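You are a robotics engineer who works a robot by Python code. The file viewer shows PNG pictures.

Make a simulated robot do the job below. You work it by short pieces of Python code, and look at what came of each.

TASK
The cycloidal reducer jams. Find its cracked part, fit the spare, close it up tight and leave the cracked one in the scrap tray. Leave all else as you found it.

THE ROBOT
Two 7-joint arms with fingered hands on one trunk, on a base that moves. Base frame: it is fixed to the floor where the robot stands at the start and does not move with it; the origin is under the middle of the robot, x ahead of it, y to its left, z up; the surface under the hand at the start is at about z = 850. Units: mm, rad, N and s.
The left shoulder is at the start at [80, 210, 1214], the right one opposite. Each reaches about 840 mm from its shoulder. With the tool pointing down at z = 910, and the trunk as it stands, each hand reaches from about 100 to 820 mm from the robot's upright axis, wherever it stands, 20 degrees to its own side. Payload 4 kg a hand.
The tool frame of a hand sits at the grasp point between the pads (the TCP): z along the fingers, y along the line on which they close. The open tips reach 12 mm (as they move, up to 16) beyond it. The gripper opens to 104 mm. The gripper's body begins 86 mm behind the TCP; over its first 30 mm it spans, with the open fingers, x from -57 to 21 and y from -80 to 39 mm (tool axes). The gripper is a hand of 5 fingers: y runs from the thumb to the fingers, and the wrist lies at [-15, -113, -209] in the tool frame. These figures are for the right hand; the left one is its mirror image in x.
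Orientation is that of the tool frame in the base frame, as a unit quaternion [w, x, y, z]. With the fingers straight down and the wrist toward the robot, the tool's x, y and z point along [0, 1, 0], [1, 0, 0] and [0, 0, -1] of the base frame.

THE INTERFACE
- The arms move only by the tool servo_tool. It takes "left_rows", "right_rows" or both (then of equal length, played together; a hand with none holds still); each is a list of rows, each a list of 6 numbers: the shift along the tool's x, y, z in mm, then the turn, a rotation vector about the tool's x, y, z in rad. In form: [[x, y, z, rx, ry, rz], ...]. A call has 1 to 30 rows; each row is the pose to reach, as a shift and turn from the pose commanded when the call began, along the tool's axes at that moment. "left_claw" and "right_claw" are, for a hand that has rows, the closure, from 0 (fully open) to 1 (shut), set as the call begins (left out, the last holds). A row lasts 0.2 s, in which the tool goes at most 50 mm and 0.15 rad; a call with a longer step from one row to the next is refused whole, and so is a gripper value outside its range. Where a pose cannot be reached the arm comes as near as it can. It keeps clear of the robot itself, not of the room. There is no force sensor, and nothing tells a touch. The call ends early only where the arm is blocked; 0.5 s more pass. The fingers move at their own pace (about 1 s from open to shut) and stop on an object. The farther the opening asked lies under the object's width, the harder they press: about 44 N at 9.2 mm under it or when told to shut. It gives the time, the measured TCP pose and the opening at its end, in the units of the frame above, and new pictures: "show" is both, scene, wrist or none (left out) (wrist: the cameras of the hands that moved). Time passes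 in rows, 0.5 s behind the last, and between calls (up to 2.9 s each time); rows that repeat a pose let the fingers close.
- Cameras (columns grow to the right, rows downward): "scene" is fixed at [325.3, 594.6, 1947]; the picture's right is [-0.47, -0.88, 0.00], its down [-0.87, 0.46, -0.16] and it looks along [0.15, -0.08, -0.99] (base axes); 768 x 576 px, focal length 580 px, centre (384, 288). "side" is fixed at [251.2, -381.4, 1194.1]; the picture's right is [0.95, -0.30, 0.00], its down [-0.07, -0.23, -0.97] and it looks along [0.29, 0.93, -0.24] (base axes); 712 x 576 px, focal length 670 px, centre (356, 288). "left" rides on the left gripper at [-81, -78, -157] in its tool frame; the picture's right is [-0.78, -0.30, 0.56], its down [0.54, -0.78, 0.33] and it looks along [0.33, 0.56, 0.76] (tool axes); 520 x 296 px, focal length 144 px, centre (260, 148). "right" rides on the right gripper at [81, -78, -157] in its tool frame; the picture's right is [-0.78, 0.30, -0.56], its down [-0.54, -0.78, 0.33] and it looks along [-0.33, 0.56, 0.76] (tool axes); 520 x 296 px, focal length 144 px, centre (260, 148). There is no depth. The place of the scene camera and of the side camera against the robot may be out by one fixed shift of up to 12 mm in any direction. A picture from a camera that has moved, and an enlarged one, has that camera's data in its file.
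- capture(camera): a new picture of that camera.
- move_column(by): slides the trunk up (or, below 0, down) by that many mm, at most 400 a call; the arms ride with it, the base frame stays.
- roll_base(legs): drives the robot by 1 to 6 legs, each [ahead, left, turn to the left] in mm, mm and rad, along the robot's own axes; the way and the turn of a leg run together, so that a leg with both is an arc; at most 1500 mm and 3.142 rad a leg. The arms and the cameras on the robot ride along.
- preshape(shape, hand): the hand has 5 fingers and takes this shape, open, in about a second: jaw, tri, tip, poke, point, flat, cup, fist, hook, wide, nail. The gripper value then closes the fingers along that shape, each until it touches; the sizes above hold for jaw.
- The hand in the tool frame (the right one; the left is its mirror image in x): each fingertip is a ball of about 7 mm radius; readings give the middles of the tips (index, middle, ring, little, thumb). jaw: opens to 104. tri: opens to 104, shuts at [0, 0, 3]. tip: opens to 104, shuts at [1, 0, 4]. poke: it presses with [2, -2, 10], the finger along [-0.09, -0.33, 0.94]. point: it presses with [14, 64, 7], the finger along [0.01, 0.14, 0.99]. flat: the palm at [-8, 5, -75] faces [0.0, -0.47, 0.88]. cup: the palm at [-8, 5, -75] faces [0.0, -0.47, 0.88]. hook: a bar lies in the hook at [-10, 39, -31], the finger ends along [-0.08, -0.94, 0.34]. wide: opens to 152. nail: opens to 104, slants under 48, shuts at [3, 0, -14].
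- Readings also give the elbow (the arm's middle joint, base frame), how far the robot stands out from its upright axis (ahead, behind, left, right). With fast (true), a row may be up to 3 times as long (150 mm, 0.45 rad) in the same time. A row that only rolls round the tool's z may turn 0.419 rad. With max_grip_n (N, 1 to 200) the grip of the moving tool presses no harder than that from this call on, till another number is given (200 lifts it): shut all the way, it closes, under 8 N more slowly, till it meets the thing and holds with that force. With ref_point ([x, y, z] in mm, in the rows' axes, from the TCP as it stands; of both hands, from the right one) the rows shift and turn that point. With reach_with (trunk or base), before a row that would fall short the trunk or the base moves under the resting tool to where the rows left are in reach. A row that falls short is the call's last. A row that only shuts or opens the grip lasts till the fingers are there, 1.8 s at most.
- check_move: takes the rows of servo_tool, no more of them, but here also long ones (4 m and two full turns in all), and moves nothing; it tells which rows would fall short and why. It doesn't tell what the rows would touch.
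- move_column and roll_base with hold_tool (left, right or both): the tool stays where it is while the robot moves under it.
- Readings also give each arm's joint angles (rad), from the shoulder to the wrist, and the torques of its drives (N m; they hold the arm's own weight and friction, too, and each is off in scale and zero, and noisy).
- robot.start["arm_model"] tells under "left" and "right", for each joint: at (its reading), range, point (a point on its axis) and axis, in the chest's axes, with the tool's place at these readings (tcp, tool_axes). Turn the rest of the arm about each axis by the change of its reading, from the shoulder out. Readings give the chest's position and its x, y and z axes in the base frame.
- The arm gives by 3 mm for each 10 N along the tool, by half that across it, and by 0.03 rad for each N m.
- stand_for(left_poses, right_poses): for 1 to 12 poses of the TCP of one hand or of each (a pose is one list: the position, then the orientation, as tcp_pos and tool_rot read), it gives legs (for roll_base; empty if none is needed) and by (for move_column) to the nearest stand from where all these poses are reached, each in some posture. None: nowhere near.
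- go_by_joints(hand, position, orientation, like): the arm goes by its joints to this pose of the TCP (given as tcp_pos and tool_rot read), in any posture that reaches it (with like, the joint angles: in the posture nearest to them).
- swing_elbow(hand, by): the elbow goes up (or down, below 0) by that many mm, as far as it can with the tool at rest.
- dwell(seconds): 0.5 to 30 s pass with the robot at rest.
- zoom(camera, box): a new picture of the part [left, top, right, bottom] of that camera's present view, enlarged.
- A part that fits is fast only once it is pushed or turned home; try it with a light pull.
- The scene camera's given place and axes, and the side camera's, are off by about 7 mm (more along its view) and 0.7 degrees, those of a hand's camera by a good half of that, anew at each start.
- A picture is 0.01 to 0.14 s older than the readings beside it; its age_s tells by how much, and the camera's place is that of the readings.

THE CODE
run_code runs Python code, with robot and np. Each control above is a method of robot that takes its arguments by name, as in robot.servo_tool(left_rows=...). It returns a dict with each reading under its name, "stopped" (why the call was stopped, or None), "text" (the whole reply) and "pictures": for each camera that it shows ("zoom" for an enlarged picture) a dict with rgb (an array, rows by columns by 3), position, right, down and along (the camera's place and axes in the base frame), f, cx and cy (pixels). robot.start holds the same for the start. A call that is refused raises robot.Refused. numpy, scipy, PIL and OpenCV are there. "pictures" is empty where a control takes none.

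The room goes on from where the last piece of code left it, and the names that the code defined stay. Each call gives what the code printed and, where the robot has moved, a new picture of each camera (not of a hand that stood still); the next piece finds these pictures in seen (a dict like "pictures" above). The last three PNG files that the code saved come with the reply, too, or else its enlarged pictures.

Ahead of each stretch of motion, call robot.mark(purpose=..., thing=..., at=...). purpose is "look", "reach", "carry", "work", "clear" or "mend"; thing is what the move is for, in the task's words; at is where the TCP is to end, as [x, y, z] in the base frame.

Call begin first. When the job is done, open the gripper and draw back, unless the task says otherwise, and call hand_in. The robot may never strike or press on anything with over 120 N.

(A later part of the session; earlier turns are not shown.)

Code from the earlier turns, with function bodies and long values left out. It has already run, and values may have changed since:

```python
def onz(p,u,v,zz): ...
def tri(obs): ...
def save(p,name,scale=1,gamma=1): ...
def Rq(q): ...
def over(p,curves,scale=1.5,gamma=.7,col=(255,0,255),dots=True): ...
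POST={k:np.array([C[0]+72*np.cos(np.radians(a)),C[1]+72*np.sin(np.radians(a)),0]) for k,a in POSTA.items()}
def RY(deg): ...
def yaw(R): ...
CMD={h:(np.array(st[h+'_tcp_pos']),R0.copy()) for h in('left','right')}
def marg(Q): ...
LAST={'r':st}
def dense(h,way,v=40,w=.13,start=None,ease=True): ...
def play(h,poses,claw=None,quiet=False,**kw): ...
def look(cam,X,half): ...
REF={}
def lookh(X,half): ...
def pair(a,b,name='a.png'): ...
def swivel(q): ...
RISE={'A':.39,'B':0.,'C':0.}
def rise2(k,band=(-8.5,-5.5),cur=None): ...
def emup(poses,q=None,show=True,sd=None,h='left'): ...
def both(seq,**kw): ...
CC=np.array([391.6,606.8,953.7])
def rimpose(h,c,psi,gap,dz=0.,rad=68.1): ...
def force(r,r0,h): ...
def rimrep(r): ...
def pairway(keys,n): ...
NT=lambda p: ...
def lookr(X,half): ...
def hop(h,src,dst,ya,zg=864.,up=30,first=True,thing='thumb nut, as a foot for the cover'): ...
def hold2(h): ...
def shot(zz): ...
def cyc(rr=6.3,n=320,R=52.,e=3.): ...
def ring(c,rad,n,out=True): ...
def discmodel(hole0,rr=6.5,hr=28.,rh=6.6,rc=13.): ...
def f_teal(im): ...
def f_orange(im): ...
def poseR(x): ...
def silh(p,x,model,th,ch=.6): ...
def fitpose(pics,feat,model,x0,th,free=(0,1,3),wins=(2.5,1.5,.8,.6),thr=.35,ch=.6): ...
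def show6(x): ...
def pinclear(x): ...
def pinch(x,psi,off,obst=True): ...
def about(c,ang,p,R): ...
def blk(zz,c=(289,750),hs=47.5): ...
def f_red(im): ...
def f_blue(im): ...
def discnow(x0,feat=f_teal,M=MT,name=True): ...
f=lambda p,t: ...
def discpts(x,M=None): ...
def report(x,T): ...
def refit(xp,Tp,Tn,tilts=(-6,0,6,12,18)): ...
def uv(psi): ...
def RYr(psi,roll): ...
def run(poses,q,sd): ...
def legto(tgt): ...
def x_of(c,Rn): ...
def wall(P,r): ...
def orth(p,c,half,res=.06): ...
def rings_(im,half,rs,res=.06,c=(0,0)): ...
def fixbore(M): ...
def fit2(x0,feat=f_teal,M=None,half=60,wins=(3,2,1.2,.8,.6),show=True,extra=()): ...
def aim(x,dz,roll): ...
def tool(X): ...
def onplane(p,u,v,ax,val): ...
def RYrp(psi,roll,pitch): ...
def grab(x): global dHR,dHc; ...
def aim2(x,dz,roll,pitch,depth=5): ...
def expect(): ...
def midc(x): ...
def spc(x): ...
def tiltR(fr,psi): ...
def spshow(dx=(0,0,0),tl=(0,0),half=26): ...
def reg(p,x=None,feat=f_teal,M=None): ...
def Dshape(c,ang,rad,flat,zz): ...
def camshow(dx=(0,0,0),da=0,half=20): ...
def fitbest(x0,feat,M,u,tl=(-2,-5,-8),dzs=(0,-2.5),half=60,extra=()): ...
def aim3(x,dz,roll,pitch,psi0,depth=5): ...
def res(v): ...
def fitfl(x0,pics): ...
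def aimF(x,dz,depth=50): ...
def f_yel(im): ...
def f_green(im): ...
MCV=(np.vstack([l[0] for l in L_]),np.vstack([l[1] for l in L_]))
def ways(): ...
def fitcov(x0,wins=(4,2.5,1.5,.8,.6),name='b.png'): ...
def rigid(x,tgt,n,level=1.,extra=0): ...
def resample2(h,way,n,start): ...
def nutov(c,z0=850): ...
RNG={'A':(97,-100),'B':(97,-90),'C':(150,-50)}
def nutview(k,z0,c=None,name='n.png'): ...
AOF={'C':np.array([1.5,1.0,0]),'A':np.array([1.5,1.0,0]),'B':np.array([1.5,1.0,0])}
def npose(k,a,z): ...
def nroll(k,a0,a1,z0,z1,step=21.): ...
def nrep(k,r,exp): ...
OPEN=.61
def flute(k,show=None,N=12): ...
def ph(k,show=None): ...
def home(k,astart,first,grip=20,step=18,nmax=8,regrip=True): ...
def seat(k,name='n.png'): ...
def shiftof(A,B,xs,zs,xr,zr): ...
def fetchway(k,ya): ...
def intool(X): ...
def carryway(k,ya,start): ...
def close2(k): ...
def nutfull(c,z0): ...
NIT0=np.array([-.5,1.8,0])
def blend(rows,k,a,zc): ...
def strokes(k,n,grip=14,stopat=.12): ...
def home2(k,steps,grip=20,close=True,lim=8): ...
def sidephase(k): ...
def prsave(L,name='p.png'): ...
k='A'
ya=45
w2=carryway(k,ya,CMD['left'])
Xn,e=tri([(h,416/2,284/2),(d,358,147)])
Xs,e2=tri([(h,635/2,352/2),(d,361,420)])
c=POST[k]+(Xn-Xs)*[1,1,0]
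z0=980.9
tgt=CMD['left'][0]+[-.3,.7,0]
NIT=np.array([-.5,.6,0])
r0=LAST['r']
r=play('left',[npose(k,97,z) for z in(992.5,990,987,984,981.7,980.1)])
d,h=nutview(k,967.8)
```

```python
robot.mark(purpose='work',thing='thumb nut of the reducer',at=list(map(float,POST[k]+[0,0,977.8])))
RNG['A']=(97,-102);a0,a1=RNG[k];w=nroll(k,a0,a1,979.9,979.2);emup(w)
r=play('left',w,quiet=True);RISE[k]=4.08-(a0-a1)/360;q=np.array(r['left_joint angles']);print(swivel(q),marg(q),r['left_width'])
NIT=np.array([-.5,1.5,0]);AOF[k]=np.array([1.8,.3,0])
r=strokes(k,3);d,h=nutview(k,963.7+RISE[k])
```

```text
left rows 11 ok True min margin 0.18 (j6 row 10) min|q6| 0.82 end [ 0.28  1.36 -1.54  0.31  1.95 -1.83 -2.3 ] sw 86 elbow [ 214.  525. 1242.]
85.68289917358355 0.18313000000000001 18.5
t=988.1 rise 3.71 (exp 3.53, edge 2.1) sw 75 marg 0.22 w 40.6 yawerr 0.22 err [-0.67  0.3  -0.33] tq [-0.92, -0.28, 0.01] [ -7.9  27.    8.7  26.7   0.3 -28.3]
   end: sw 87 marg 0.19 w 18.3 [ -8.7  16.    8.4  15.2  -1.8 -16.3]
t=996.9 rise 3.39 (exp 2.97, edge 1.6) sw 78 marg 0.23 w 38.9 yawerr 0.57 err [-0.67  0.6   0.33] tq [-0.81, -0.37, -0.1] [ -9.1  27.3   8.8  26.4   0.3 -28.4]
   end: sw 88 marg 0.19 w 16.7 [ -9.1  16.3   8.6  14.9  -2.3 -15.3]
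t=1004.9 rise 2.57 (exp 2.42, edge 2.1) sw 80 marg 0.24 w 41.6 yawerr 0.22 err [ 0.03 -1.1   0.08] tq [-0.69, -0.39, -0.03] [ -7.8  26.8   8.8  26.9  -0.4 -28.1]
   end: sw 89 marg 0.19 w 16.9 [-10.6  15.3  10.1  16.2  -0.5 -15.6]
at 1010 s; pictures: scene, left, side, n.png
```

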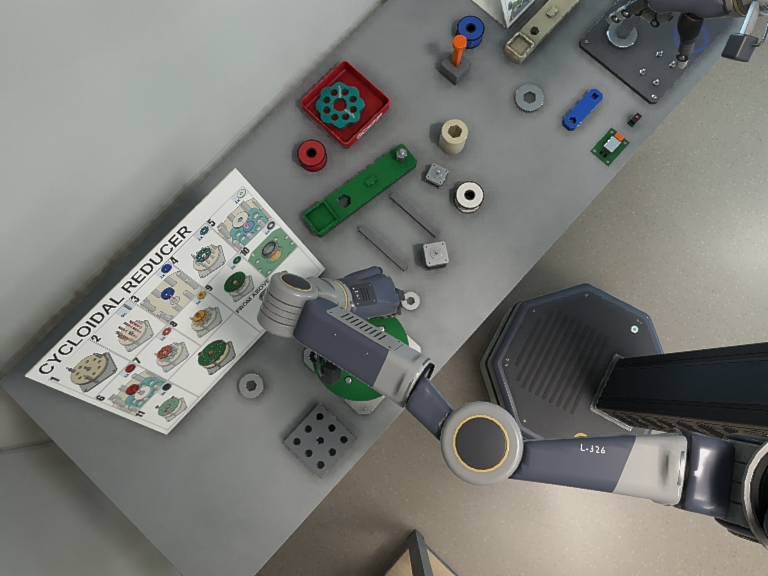

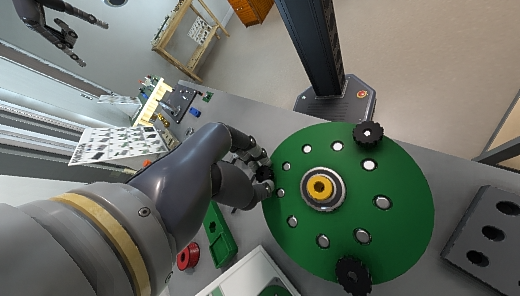

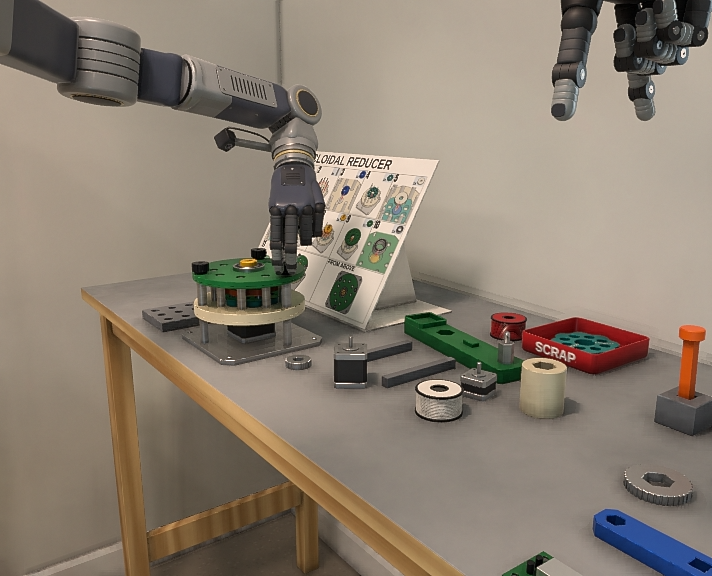

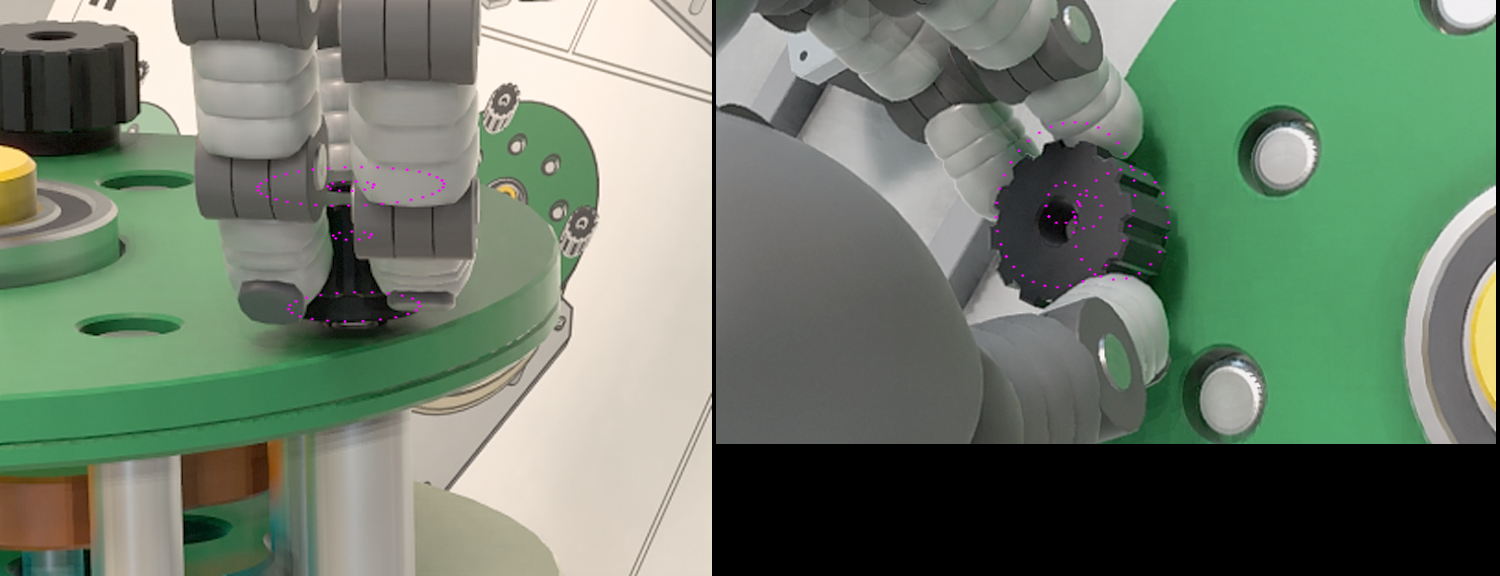

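```python
r=strokes(k,3)
a0,a1=RNG[k];zc=CMD['left'][0][2];zg=977.8+RISE[k]
r=play('left',hold2('left')+nroll(k,a1,a0,zc,zg),claw=OPEN,quiet=True);m,cur=nrep(k,r,RISE[k])
A,B,xs,zs=seat(k);print('bore',shiftof(A,B,xs,zs,(-5,-.8),(978.4,981.2)),'collar',shiftof(A,B,xs,zs,(-8,-1),(961,963.8)))
```

```text
t=1015.7 rise 2.22 (exp 1.87, edge 1.9) sw 90 marg 0.33 w 41.0 yawerr 0.22 err [ 0.13 -0.7   0.03] tq [-0.71, -0.35, -0.08] [ -9.3  26.8   7.8  26.3  -0.1 -28. ]
   end: sw 89 marg 0.19 w 17.1 [ -9.4  14.7   8.8  15.2  -1.7 -16. ]
t=1024.5 rise 1.47 (exp 1.32, edge 1.9) sw 84 marg 0.28 w 41.3 yawerr 0.34 err [-1.57 -0.    0.48] tq [-0.72, -0.42, 0.05] [ -9.4  27.1   9.2  27.    0.2 -28.2]
   end: sw 87 marg 0.18 w 15.8 [-10.1  15.    8.4  15.3  -0.4 -14.7]
t=1033.0 rise 1.19 (exp 0.76, edge 1.4) sw 76 marg 0.22 w 40.0 yawerr 0.45 err [ 0.23 -1.    0.94] tq [-0.81, -0.36, -0.02] [ -8.8  28.6   7.2  27.8  -0.6 -27.4]
   end: sw 87 marg 0.19 w 18.3 [ -9.2  16.7   8.9  17.7  -1.  -15.6]
t=1041.5 rise 0.4 (exp 0.21, edge 2.2) sw 78 marg 0.24 w 38.9 yawerr 0.34 err [-0.77  0.1  -0.91] tq [-0.89, -0.34, -0.02] [ -8.9  28.5   7.9  28.6  -0.3 -28.4]
bore (np.float64(0.214), np.float64(0.223), np.float64(0.989)) collar (np.float64(0.137), np.float64(-0.481), np.float64(0.911))
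at 1042 s; pictures: scene, left, side, n.png
```

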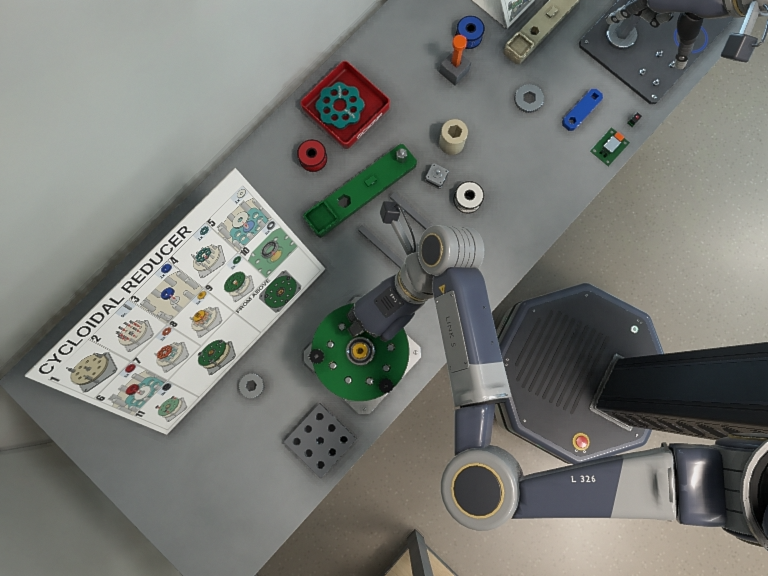

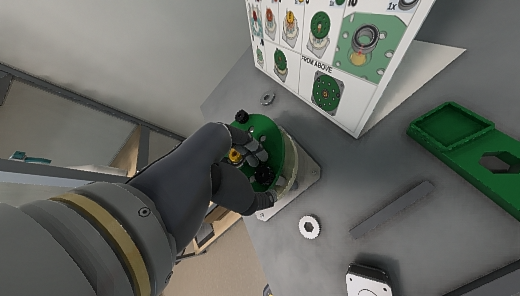

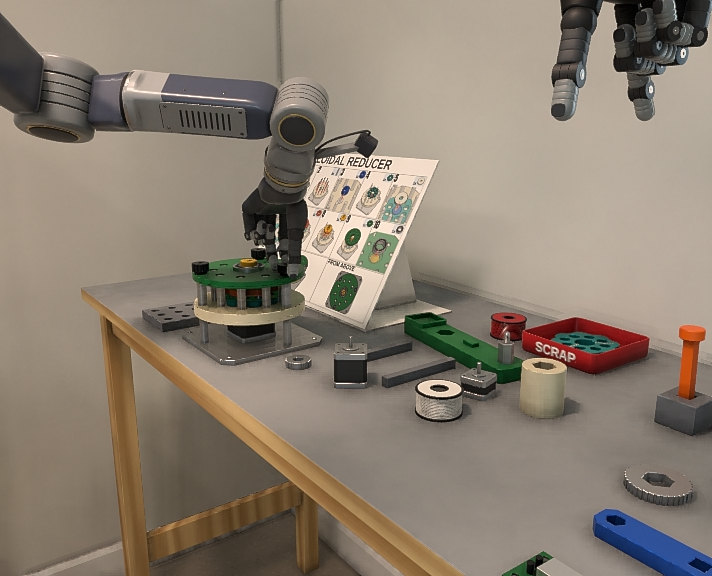

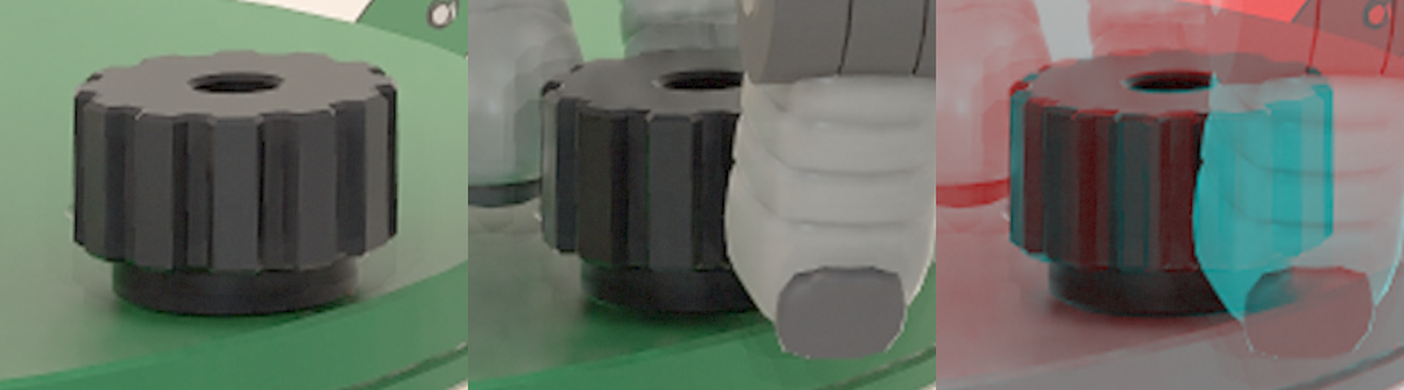

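```python
r=play('left',hold2('left')+nroll(k,97,-31,zg,977.9,step=18),claw=1,max_grip_n=19,quiet=True);a=-31
rep=lambda:print(a,r['left_width'],np.array(r['left_fingertips'])[[0,1,4],:2].ravel(),r['left_joint torques'][4:],round(yaw(Rq(r['left_tool_rot']))-a,2))
rep();L=[sidephase(k)[1]];hs=[lookh(POST[k]+[0,0,977],17)]
for i in range(2):
    if r['left_width']<12:break
    r=play('left',nroll(k,a,a-16,977.9,977.9,step=16),quiet=True);a-=16;L.append(sidephase(k)[1]);hs.append(lookh(POST[k]+[0,0,977],17));rep()
prsave(L);save(np.hstack([over(h,[],1,gamma=.45)[:,110:410] for h in hs]),'h.png')
```

```text
-31 16.8 [ -8.7  15.    9.8  15.8  -3.1 -15.2] [0.37, 0.98, -0.3] 0.23
-47 17.1 [ -8.8  15.9   9.8  15.8   0.3 -15.5] [0.85, 0.61, -0.22] 0.33
-63 15.8 [ -9.6  15.6   9.5  14.9   0.3 -15.5] [1.35, 0.33, -0.21] 0.77
at 1051 s; pictures: scene, left, side, p.png, h.png
```

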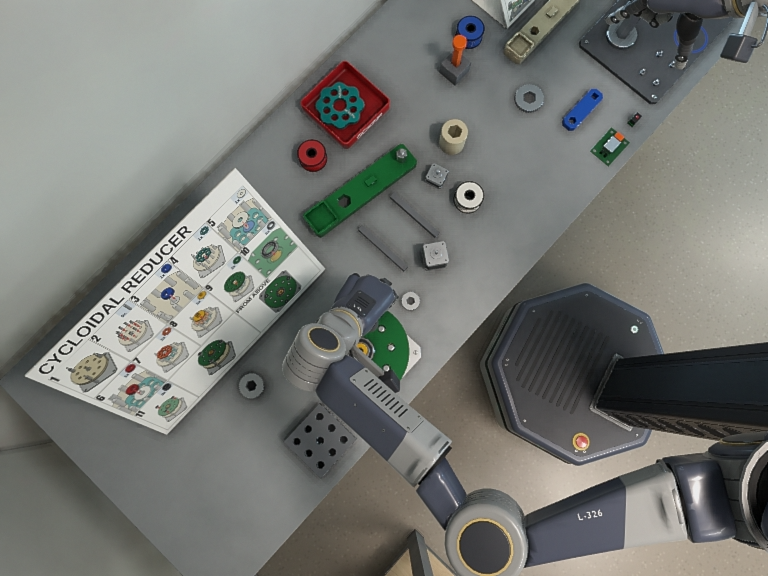

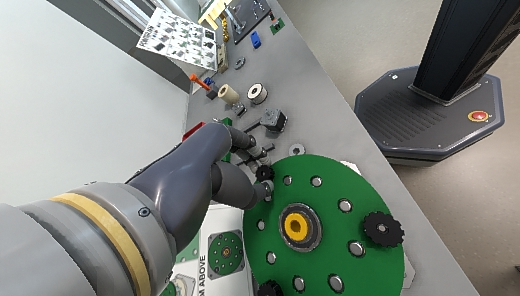

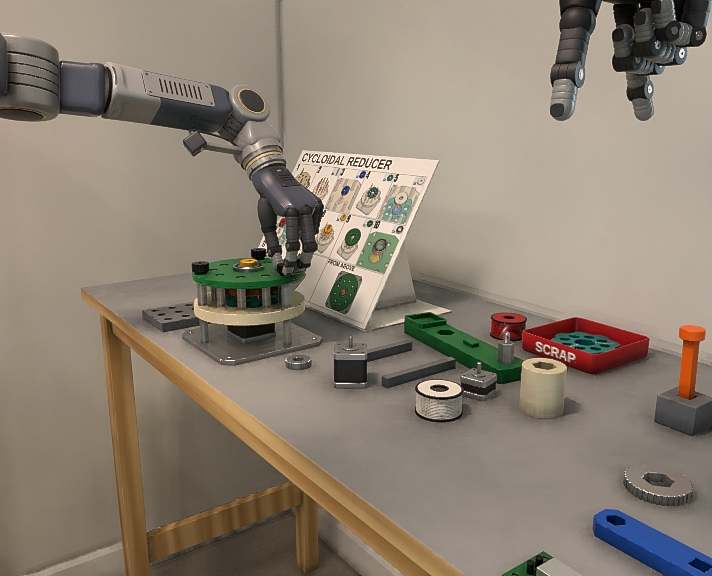

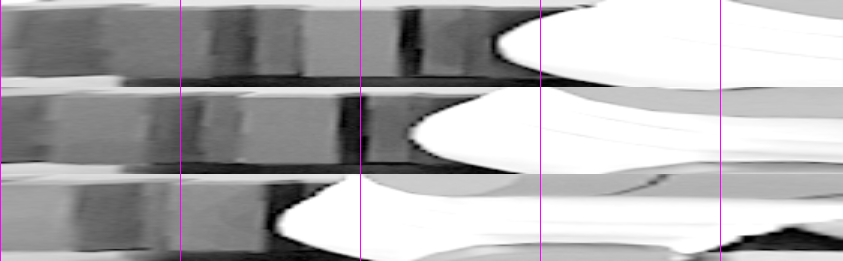

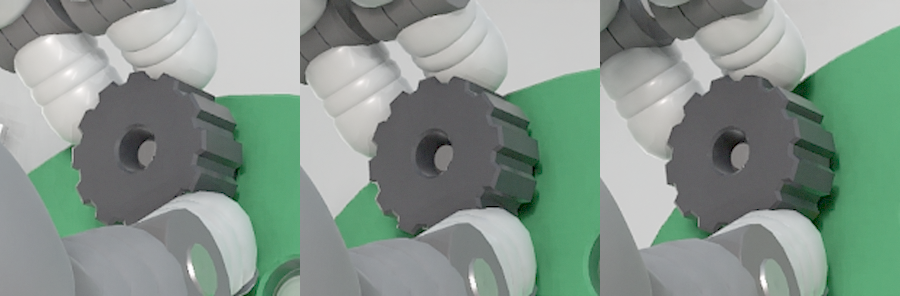

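```python
pH,RH=CMD['left'];end=np.array([320,440,1110.])
robot.mark(purpose='clear',thing='cycloidal reducer',at=list(map(float,end)))
w=dense('left',[(pH+[0,0,14],RH),(pH+[-2,-2,36],RY(-56))],v=[8,16]);q=emup(w)
w2=dense('left',[(pH+[-30,-25,85],RY(-30)),(end,RY(10))],v=[22,32],w=.14,start=w[-1]);emup(w2,q)
r=play('left',hold2('left')+w,claw=.55,quiet=True)
r=play('left',w2,claw=0,max_grip_n=200);print(r['left_width'],r['right_width'],r['left_elbow'])
for kk in 'ABC':
    A,B,xs,zs=seat(kk,'n'+kk+'.png');print(kk,'bore',shiftof(A,B,xs,zs,(-5,5.5),(978.4,981.2)))
def same(cam,ref,X,half):
    cur=look(cam,X,half);return cur
s=look('scene',CC,62);d=look('side',CC+[0,0,-20],62)
x,n,e,b=fitpose([s,d],f_green,MCV,np.array([391.8,606.9,963.7,0,0,0.]),10,free=(0,1,2,3,4,5));print(show6(x),n,e)
pair(over(REF['s'],[],1,gamma=.8),over(s,[],1,gamma=.8),'fs.png');pair(over(REF['d'],[],1,gamma=.8),over(d,[],1,gamma=.8),'fd.png')
```

```text
left rows 5 ok True min margin 0.61 (j6 row 1) min|q6| 1.33 end [ 0.72  1.38 -1.55  0.98  2.04 -1.33 -1.4 ] sw 83 elbow [  95.  579. 1246.]
left rows 10 ok True min margin 0.25 (j2 row 9) min|q6| 0.72 end [ 1.24  1.91 -1.66  2.24  1.32 -0.78  0.8 ] sw 109 elbow [ -54.  559. 1406.]
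t=1056.7 left tcp [ 322.3  439.9 1110.2] yaw 10.4 err [ 2.3 -0.1  0.2] rot err deg [ 0.04 -0.48  0.39] w 101.8 stopped None
101.8 97.1 [-62.3, 575.6, 1361.1]
A bore (np.float64(-0.022), np.float64(-0.071), np.float64(0.991))
B bore (np.float64(0.028), np.float64(-0.043), np.float64(0.996))
C bore (np.float64(0.033), np.float64(-0.029), np.float64(0.997))
xyz [392.16 606.45 963.8 ] yaw -0.68 tilt [0.28 0.06] [276, 136] 0.187557884855865
at 1060 s; pictures: scene, left, side, nC.png, fs.png, fd.png
```

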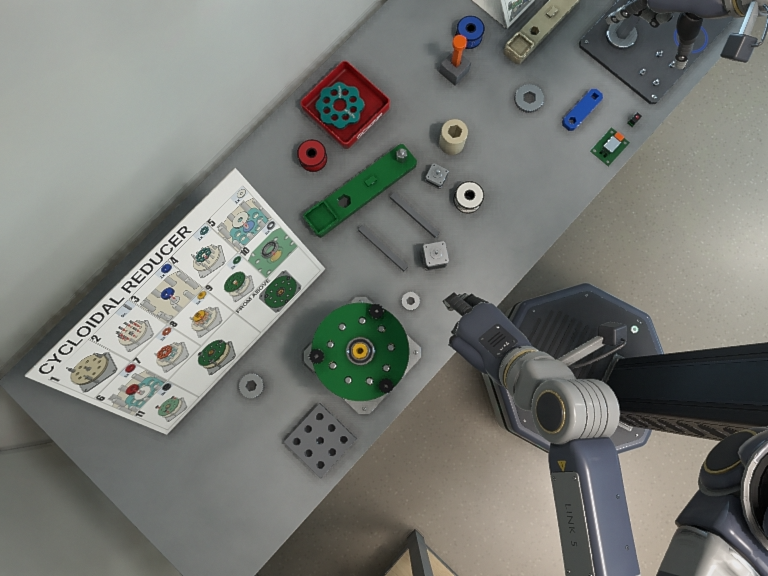

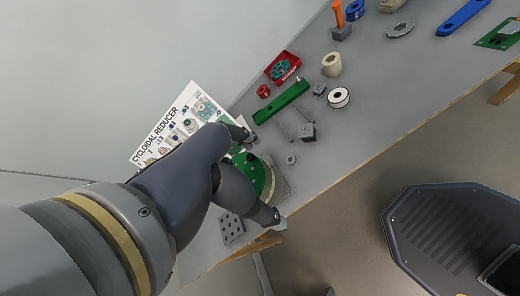

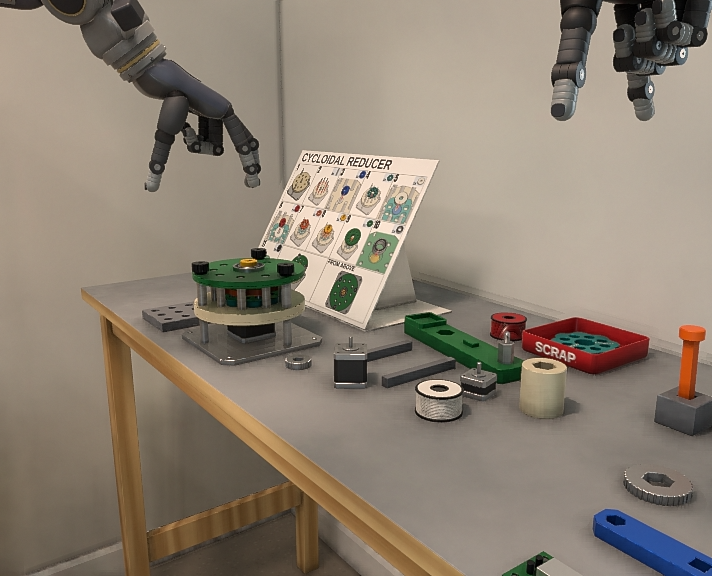

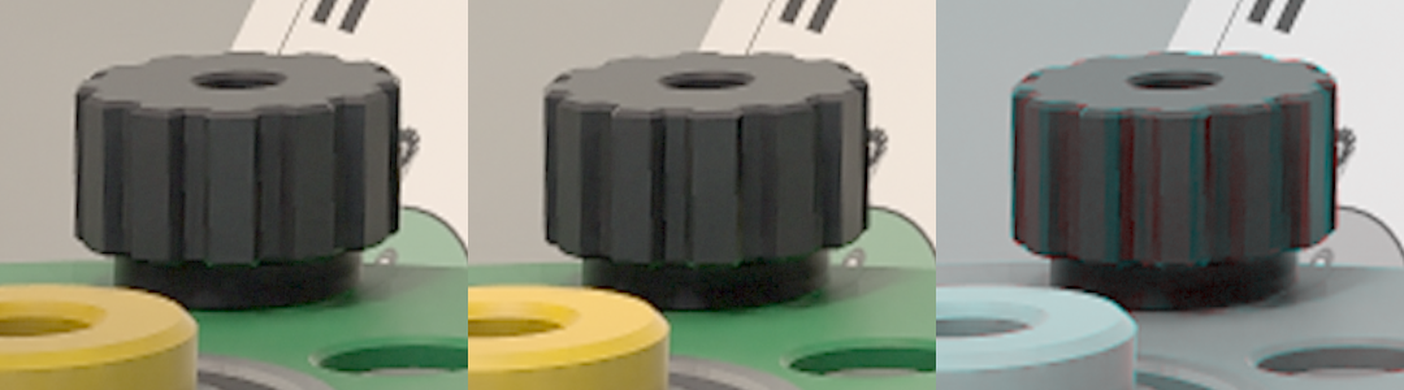

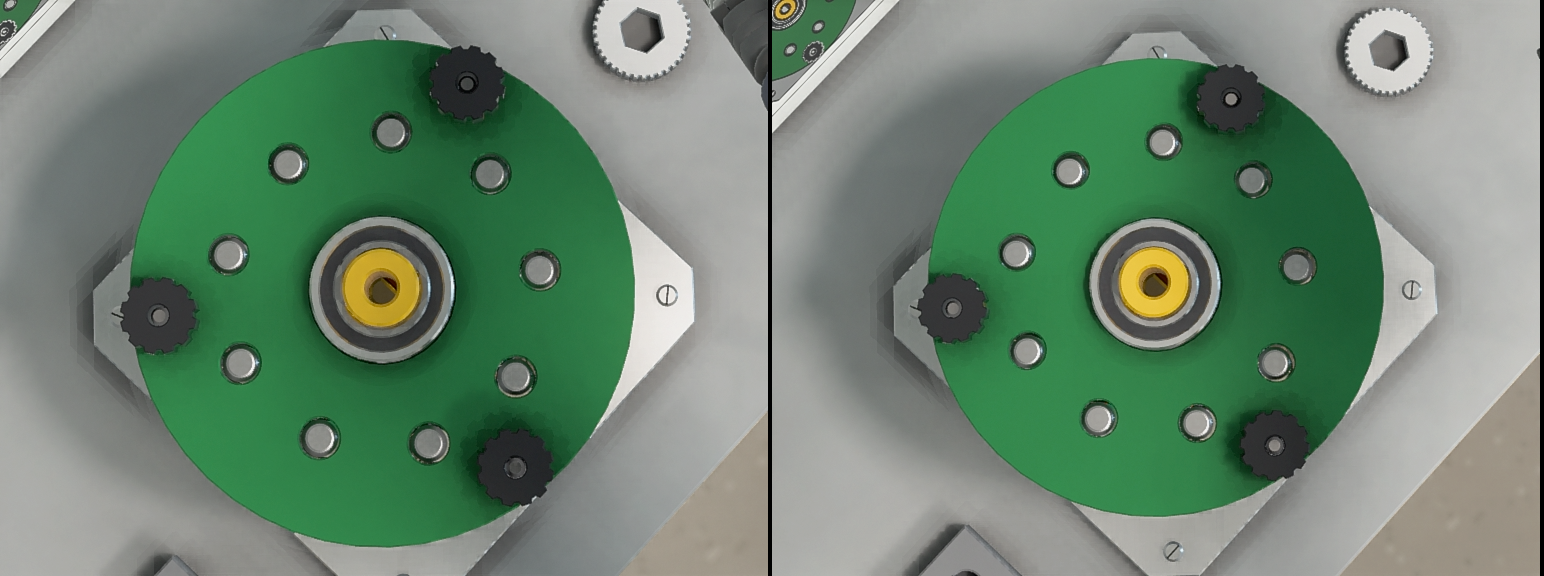

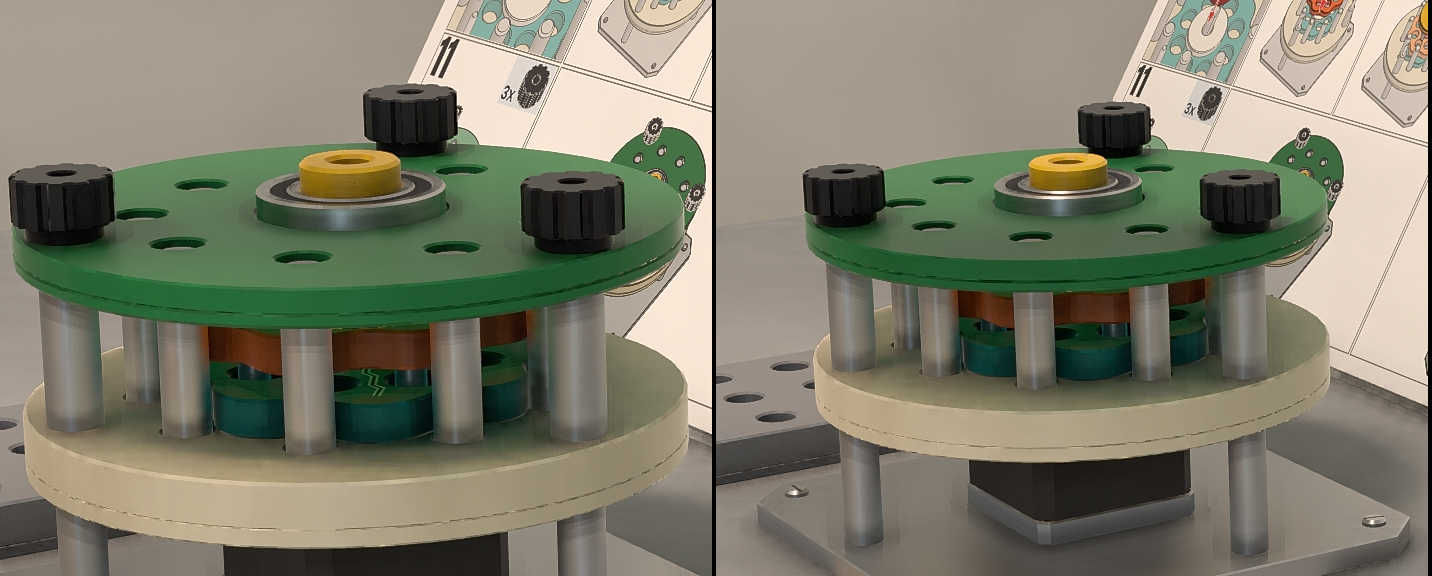

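```python
a0_=robot.start['pictures']['scene']['rgb'];a1_=robot.capture(camera='scene')['pictures']['scene']['rgb']
pair(a0_,a1_,'bench.png')
b0_=robot.start['pictures']['side']['rgb'];b1_=robot.capture(camera='side')['pictures']['side']['rgb']
pair(b0_,b1_,'benchside.png')
t1=robot.zoom(camera='scene',box=[270,48,420,160])['pictures']['zoom']['rgb'];t2=robot.zoom(camera='side',box=[510,290,660,411])['pictures']['zoom']['rgb']
pair(t1,t2,'tray.png')
```

```text
at 1064 s; pictures: bench.png, benchside.png, tray.png
```

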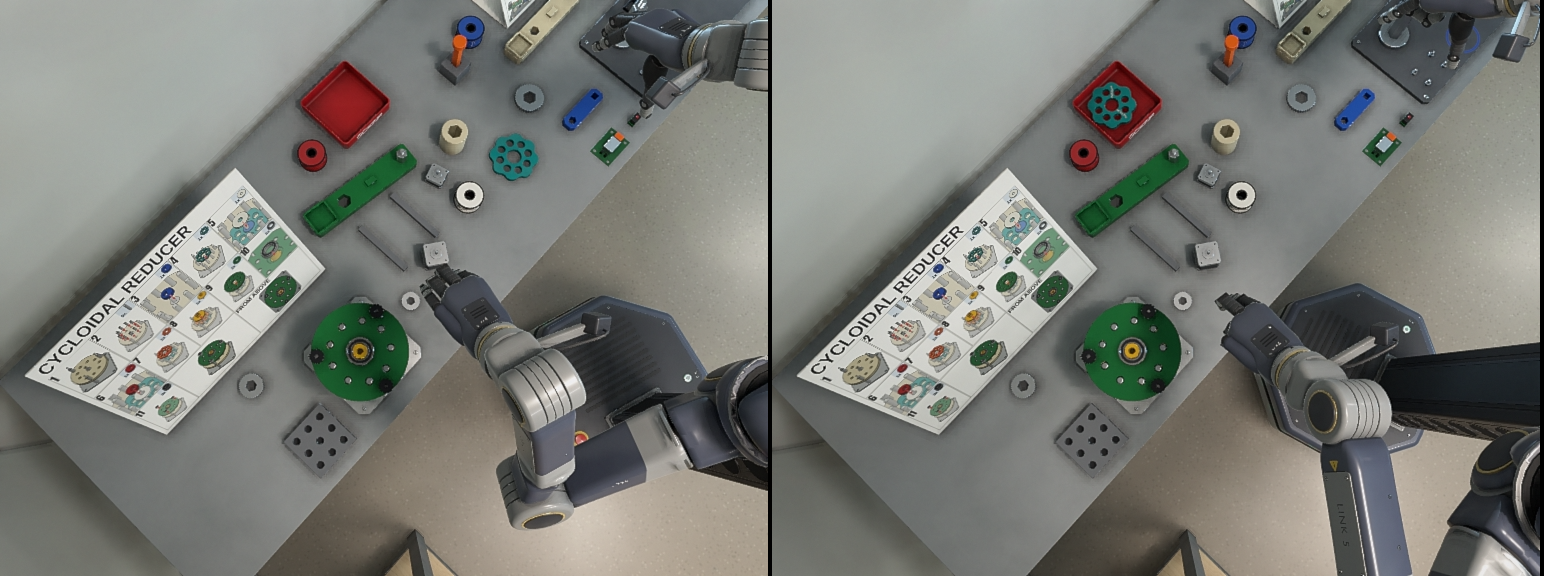

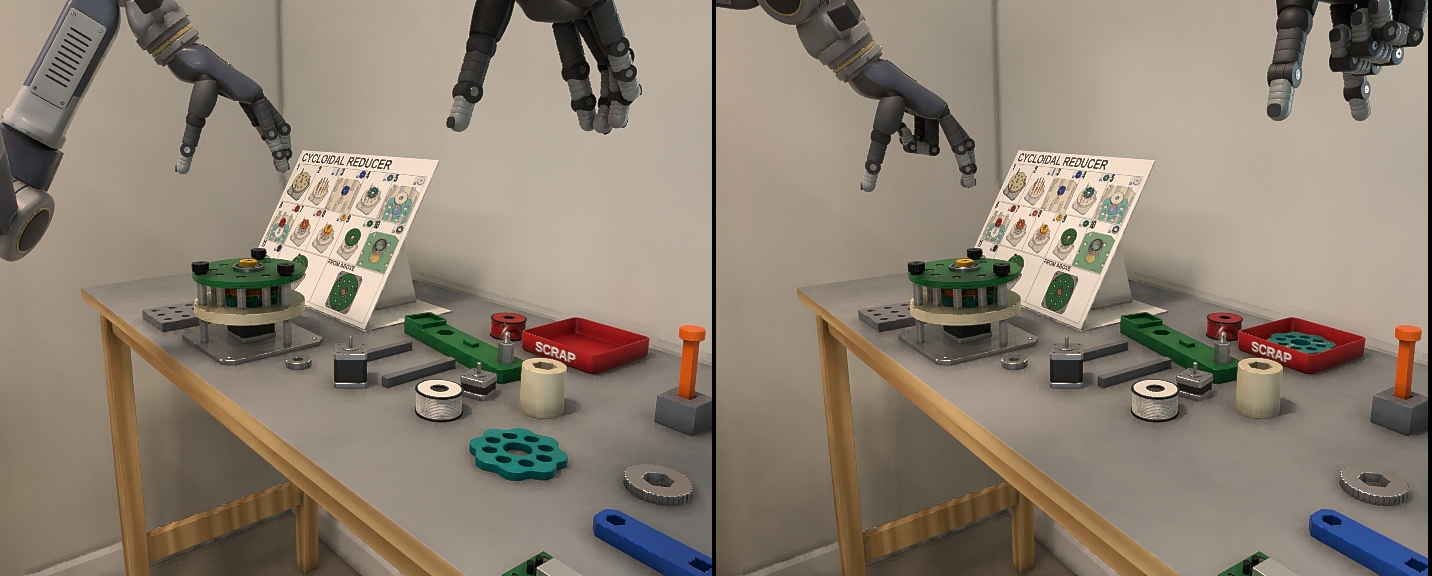

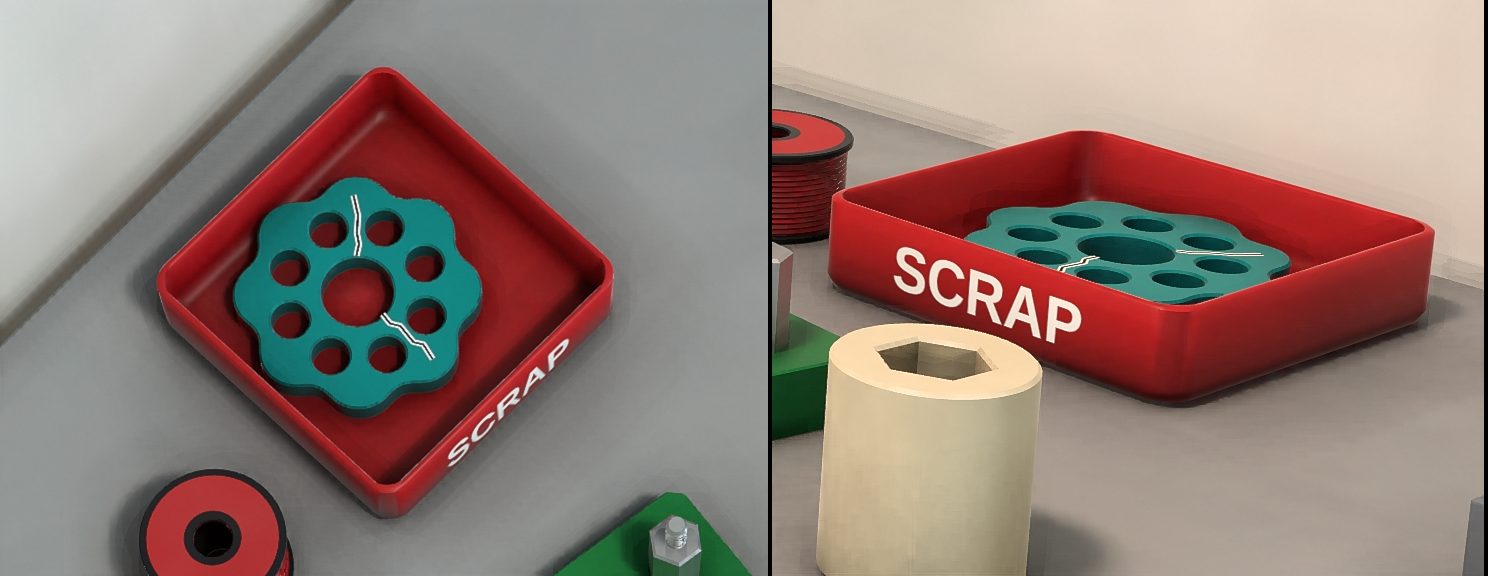

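Request:
hand_in()

```text
Handed in.
```

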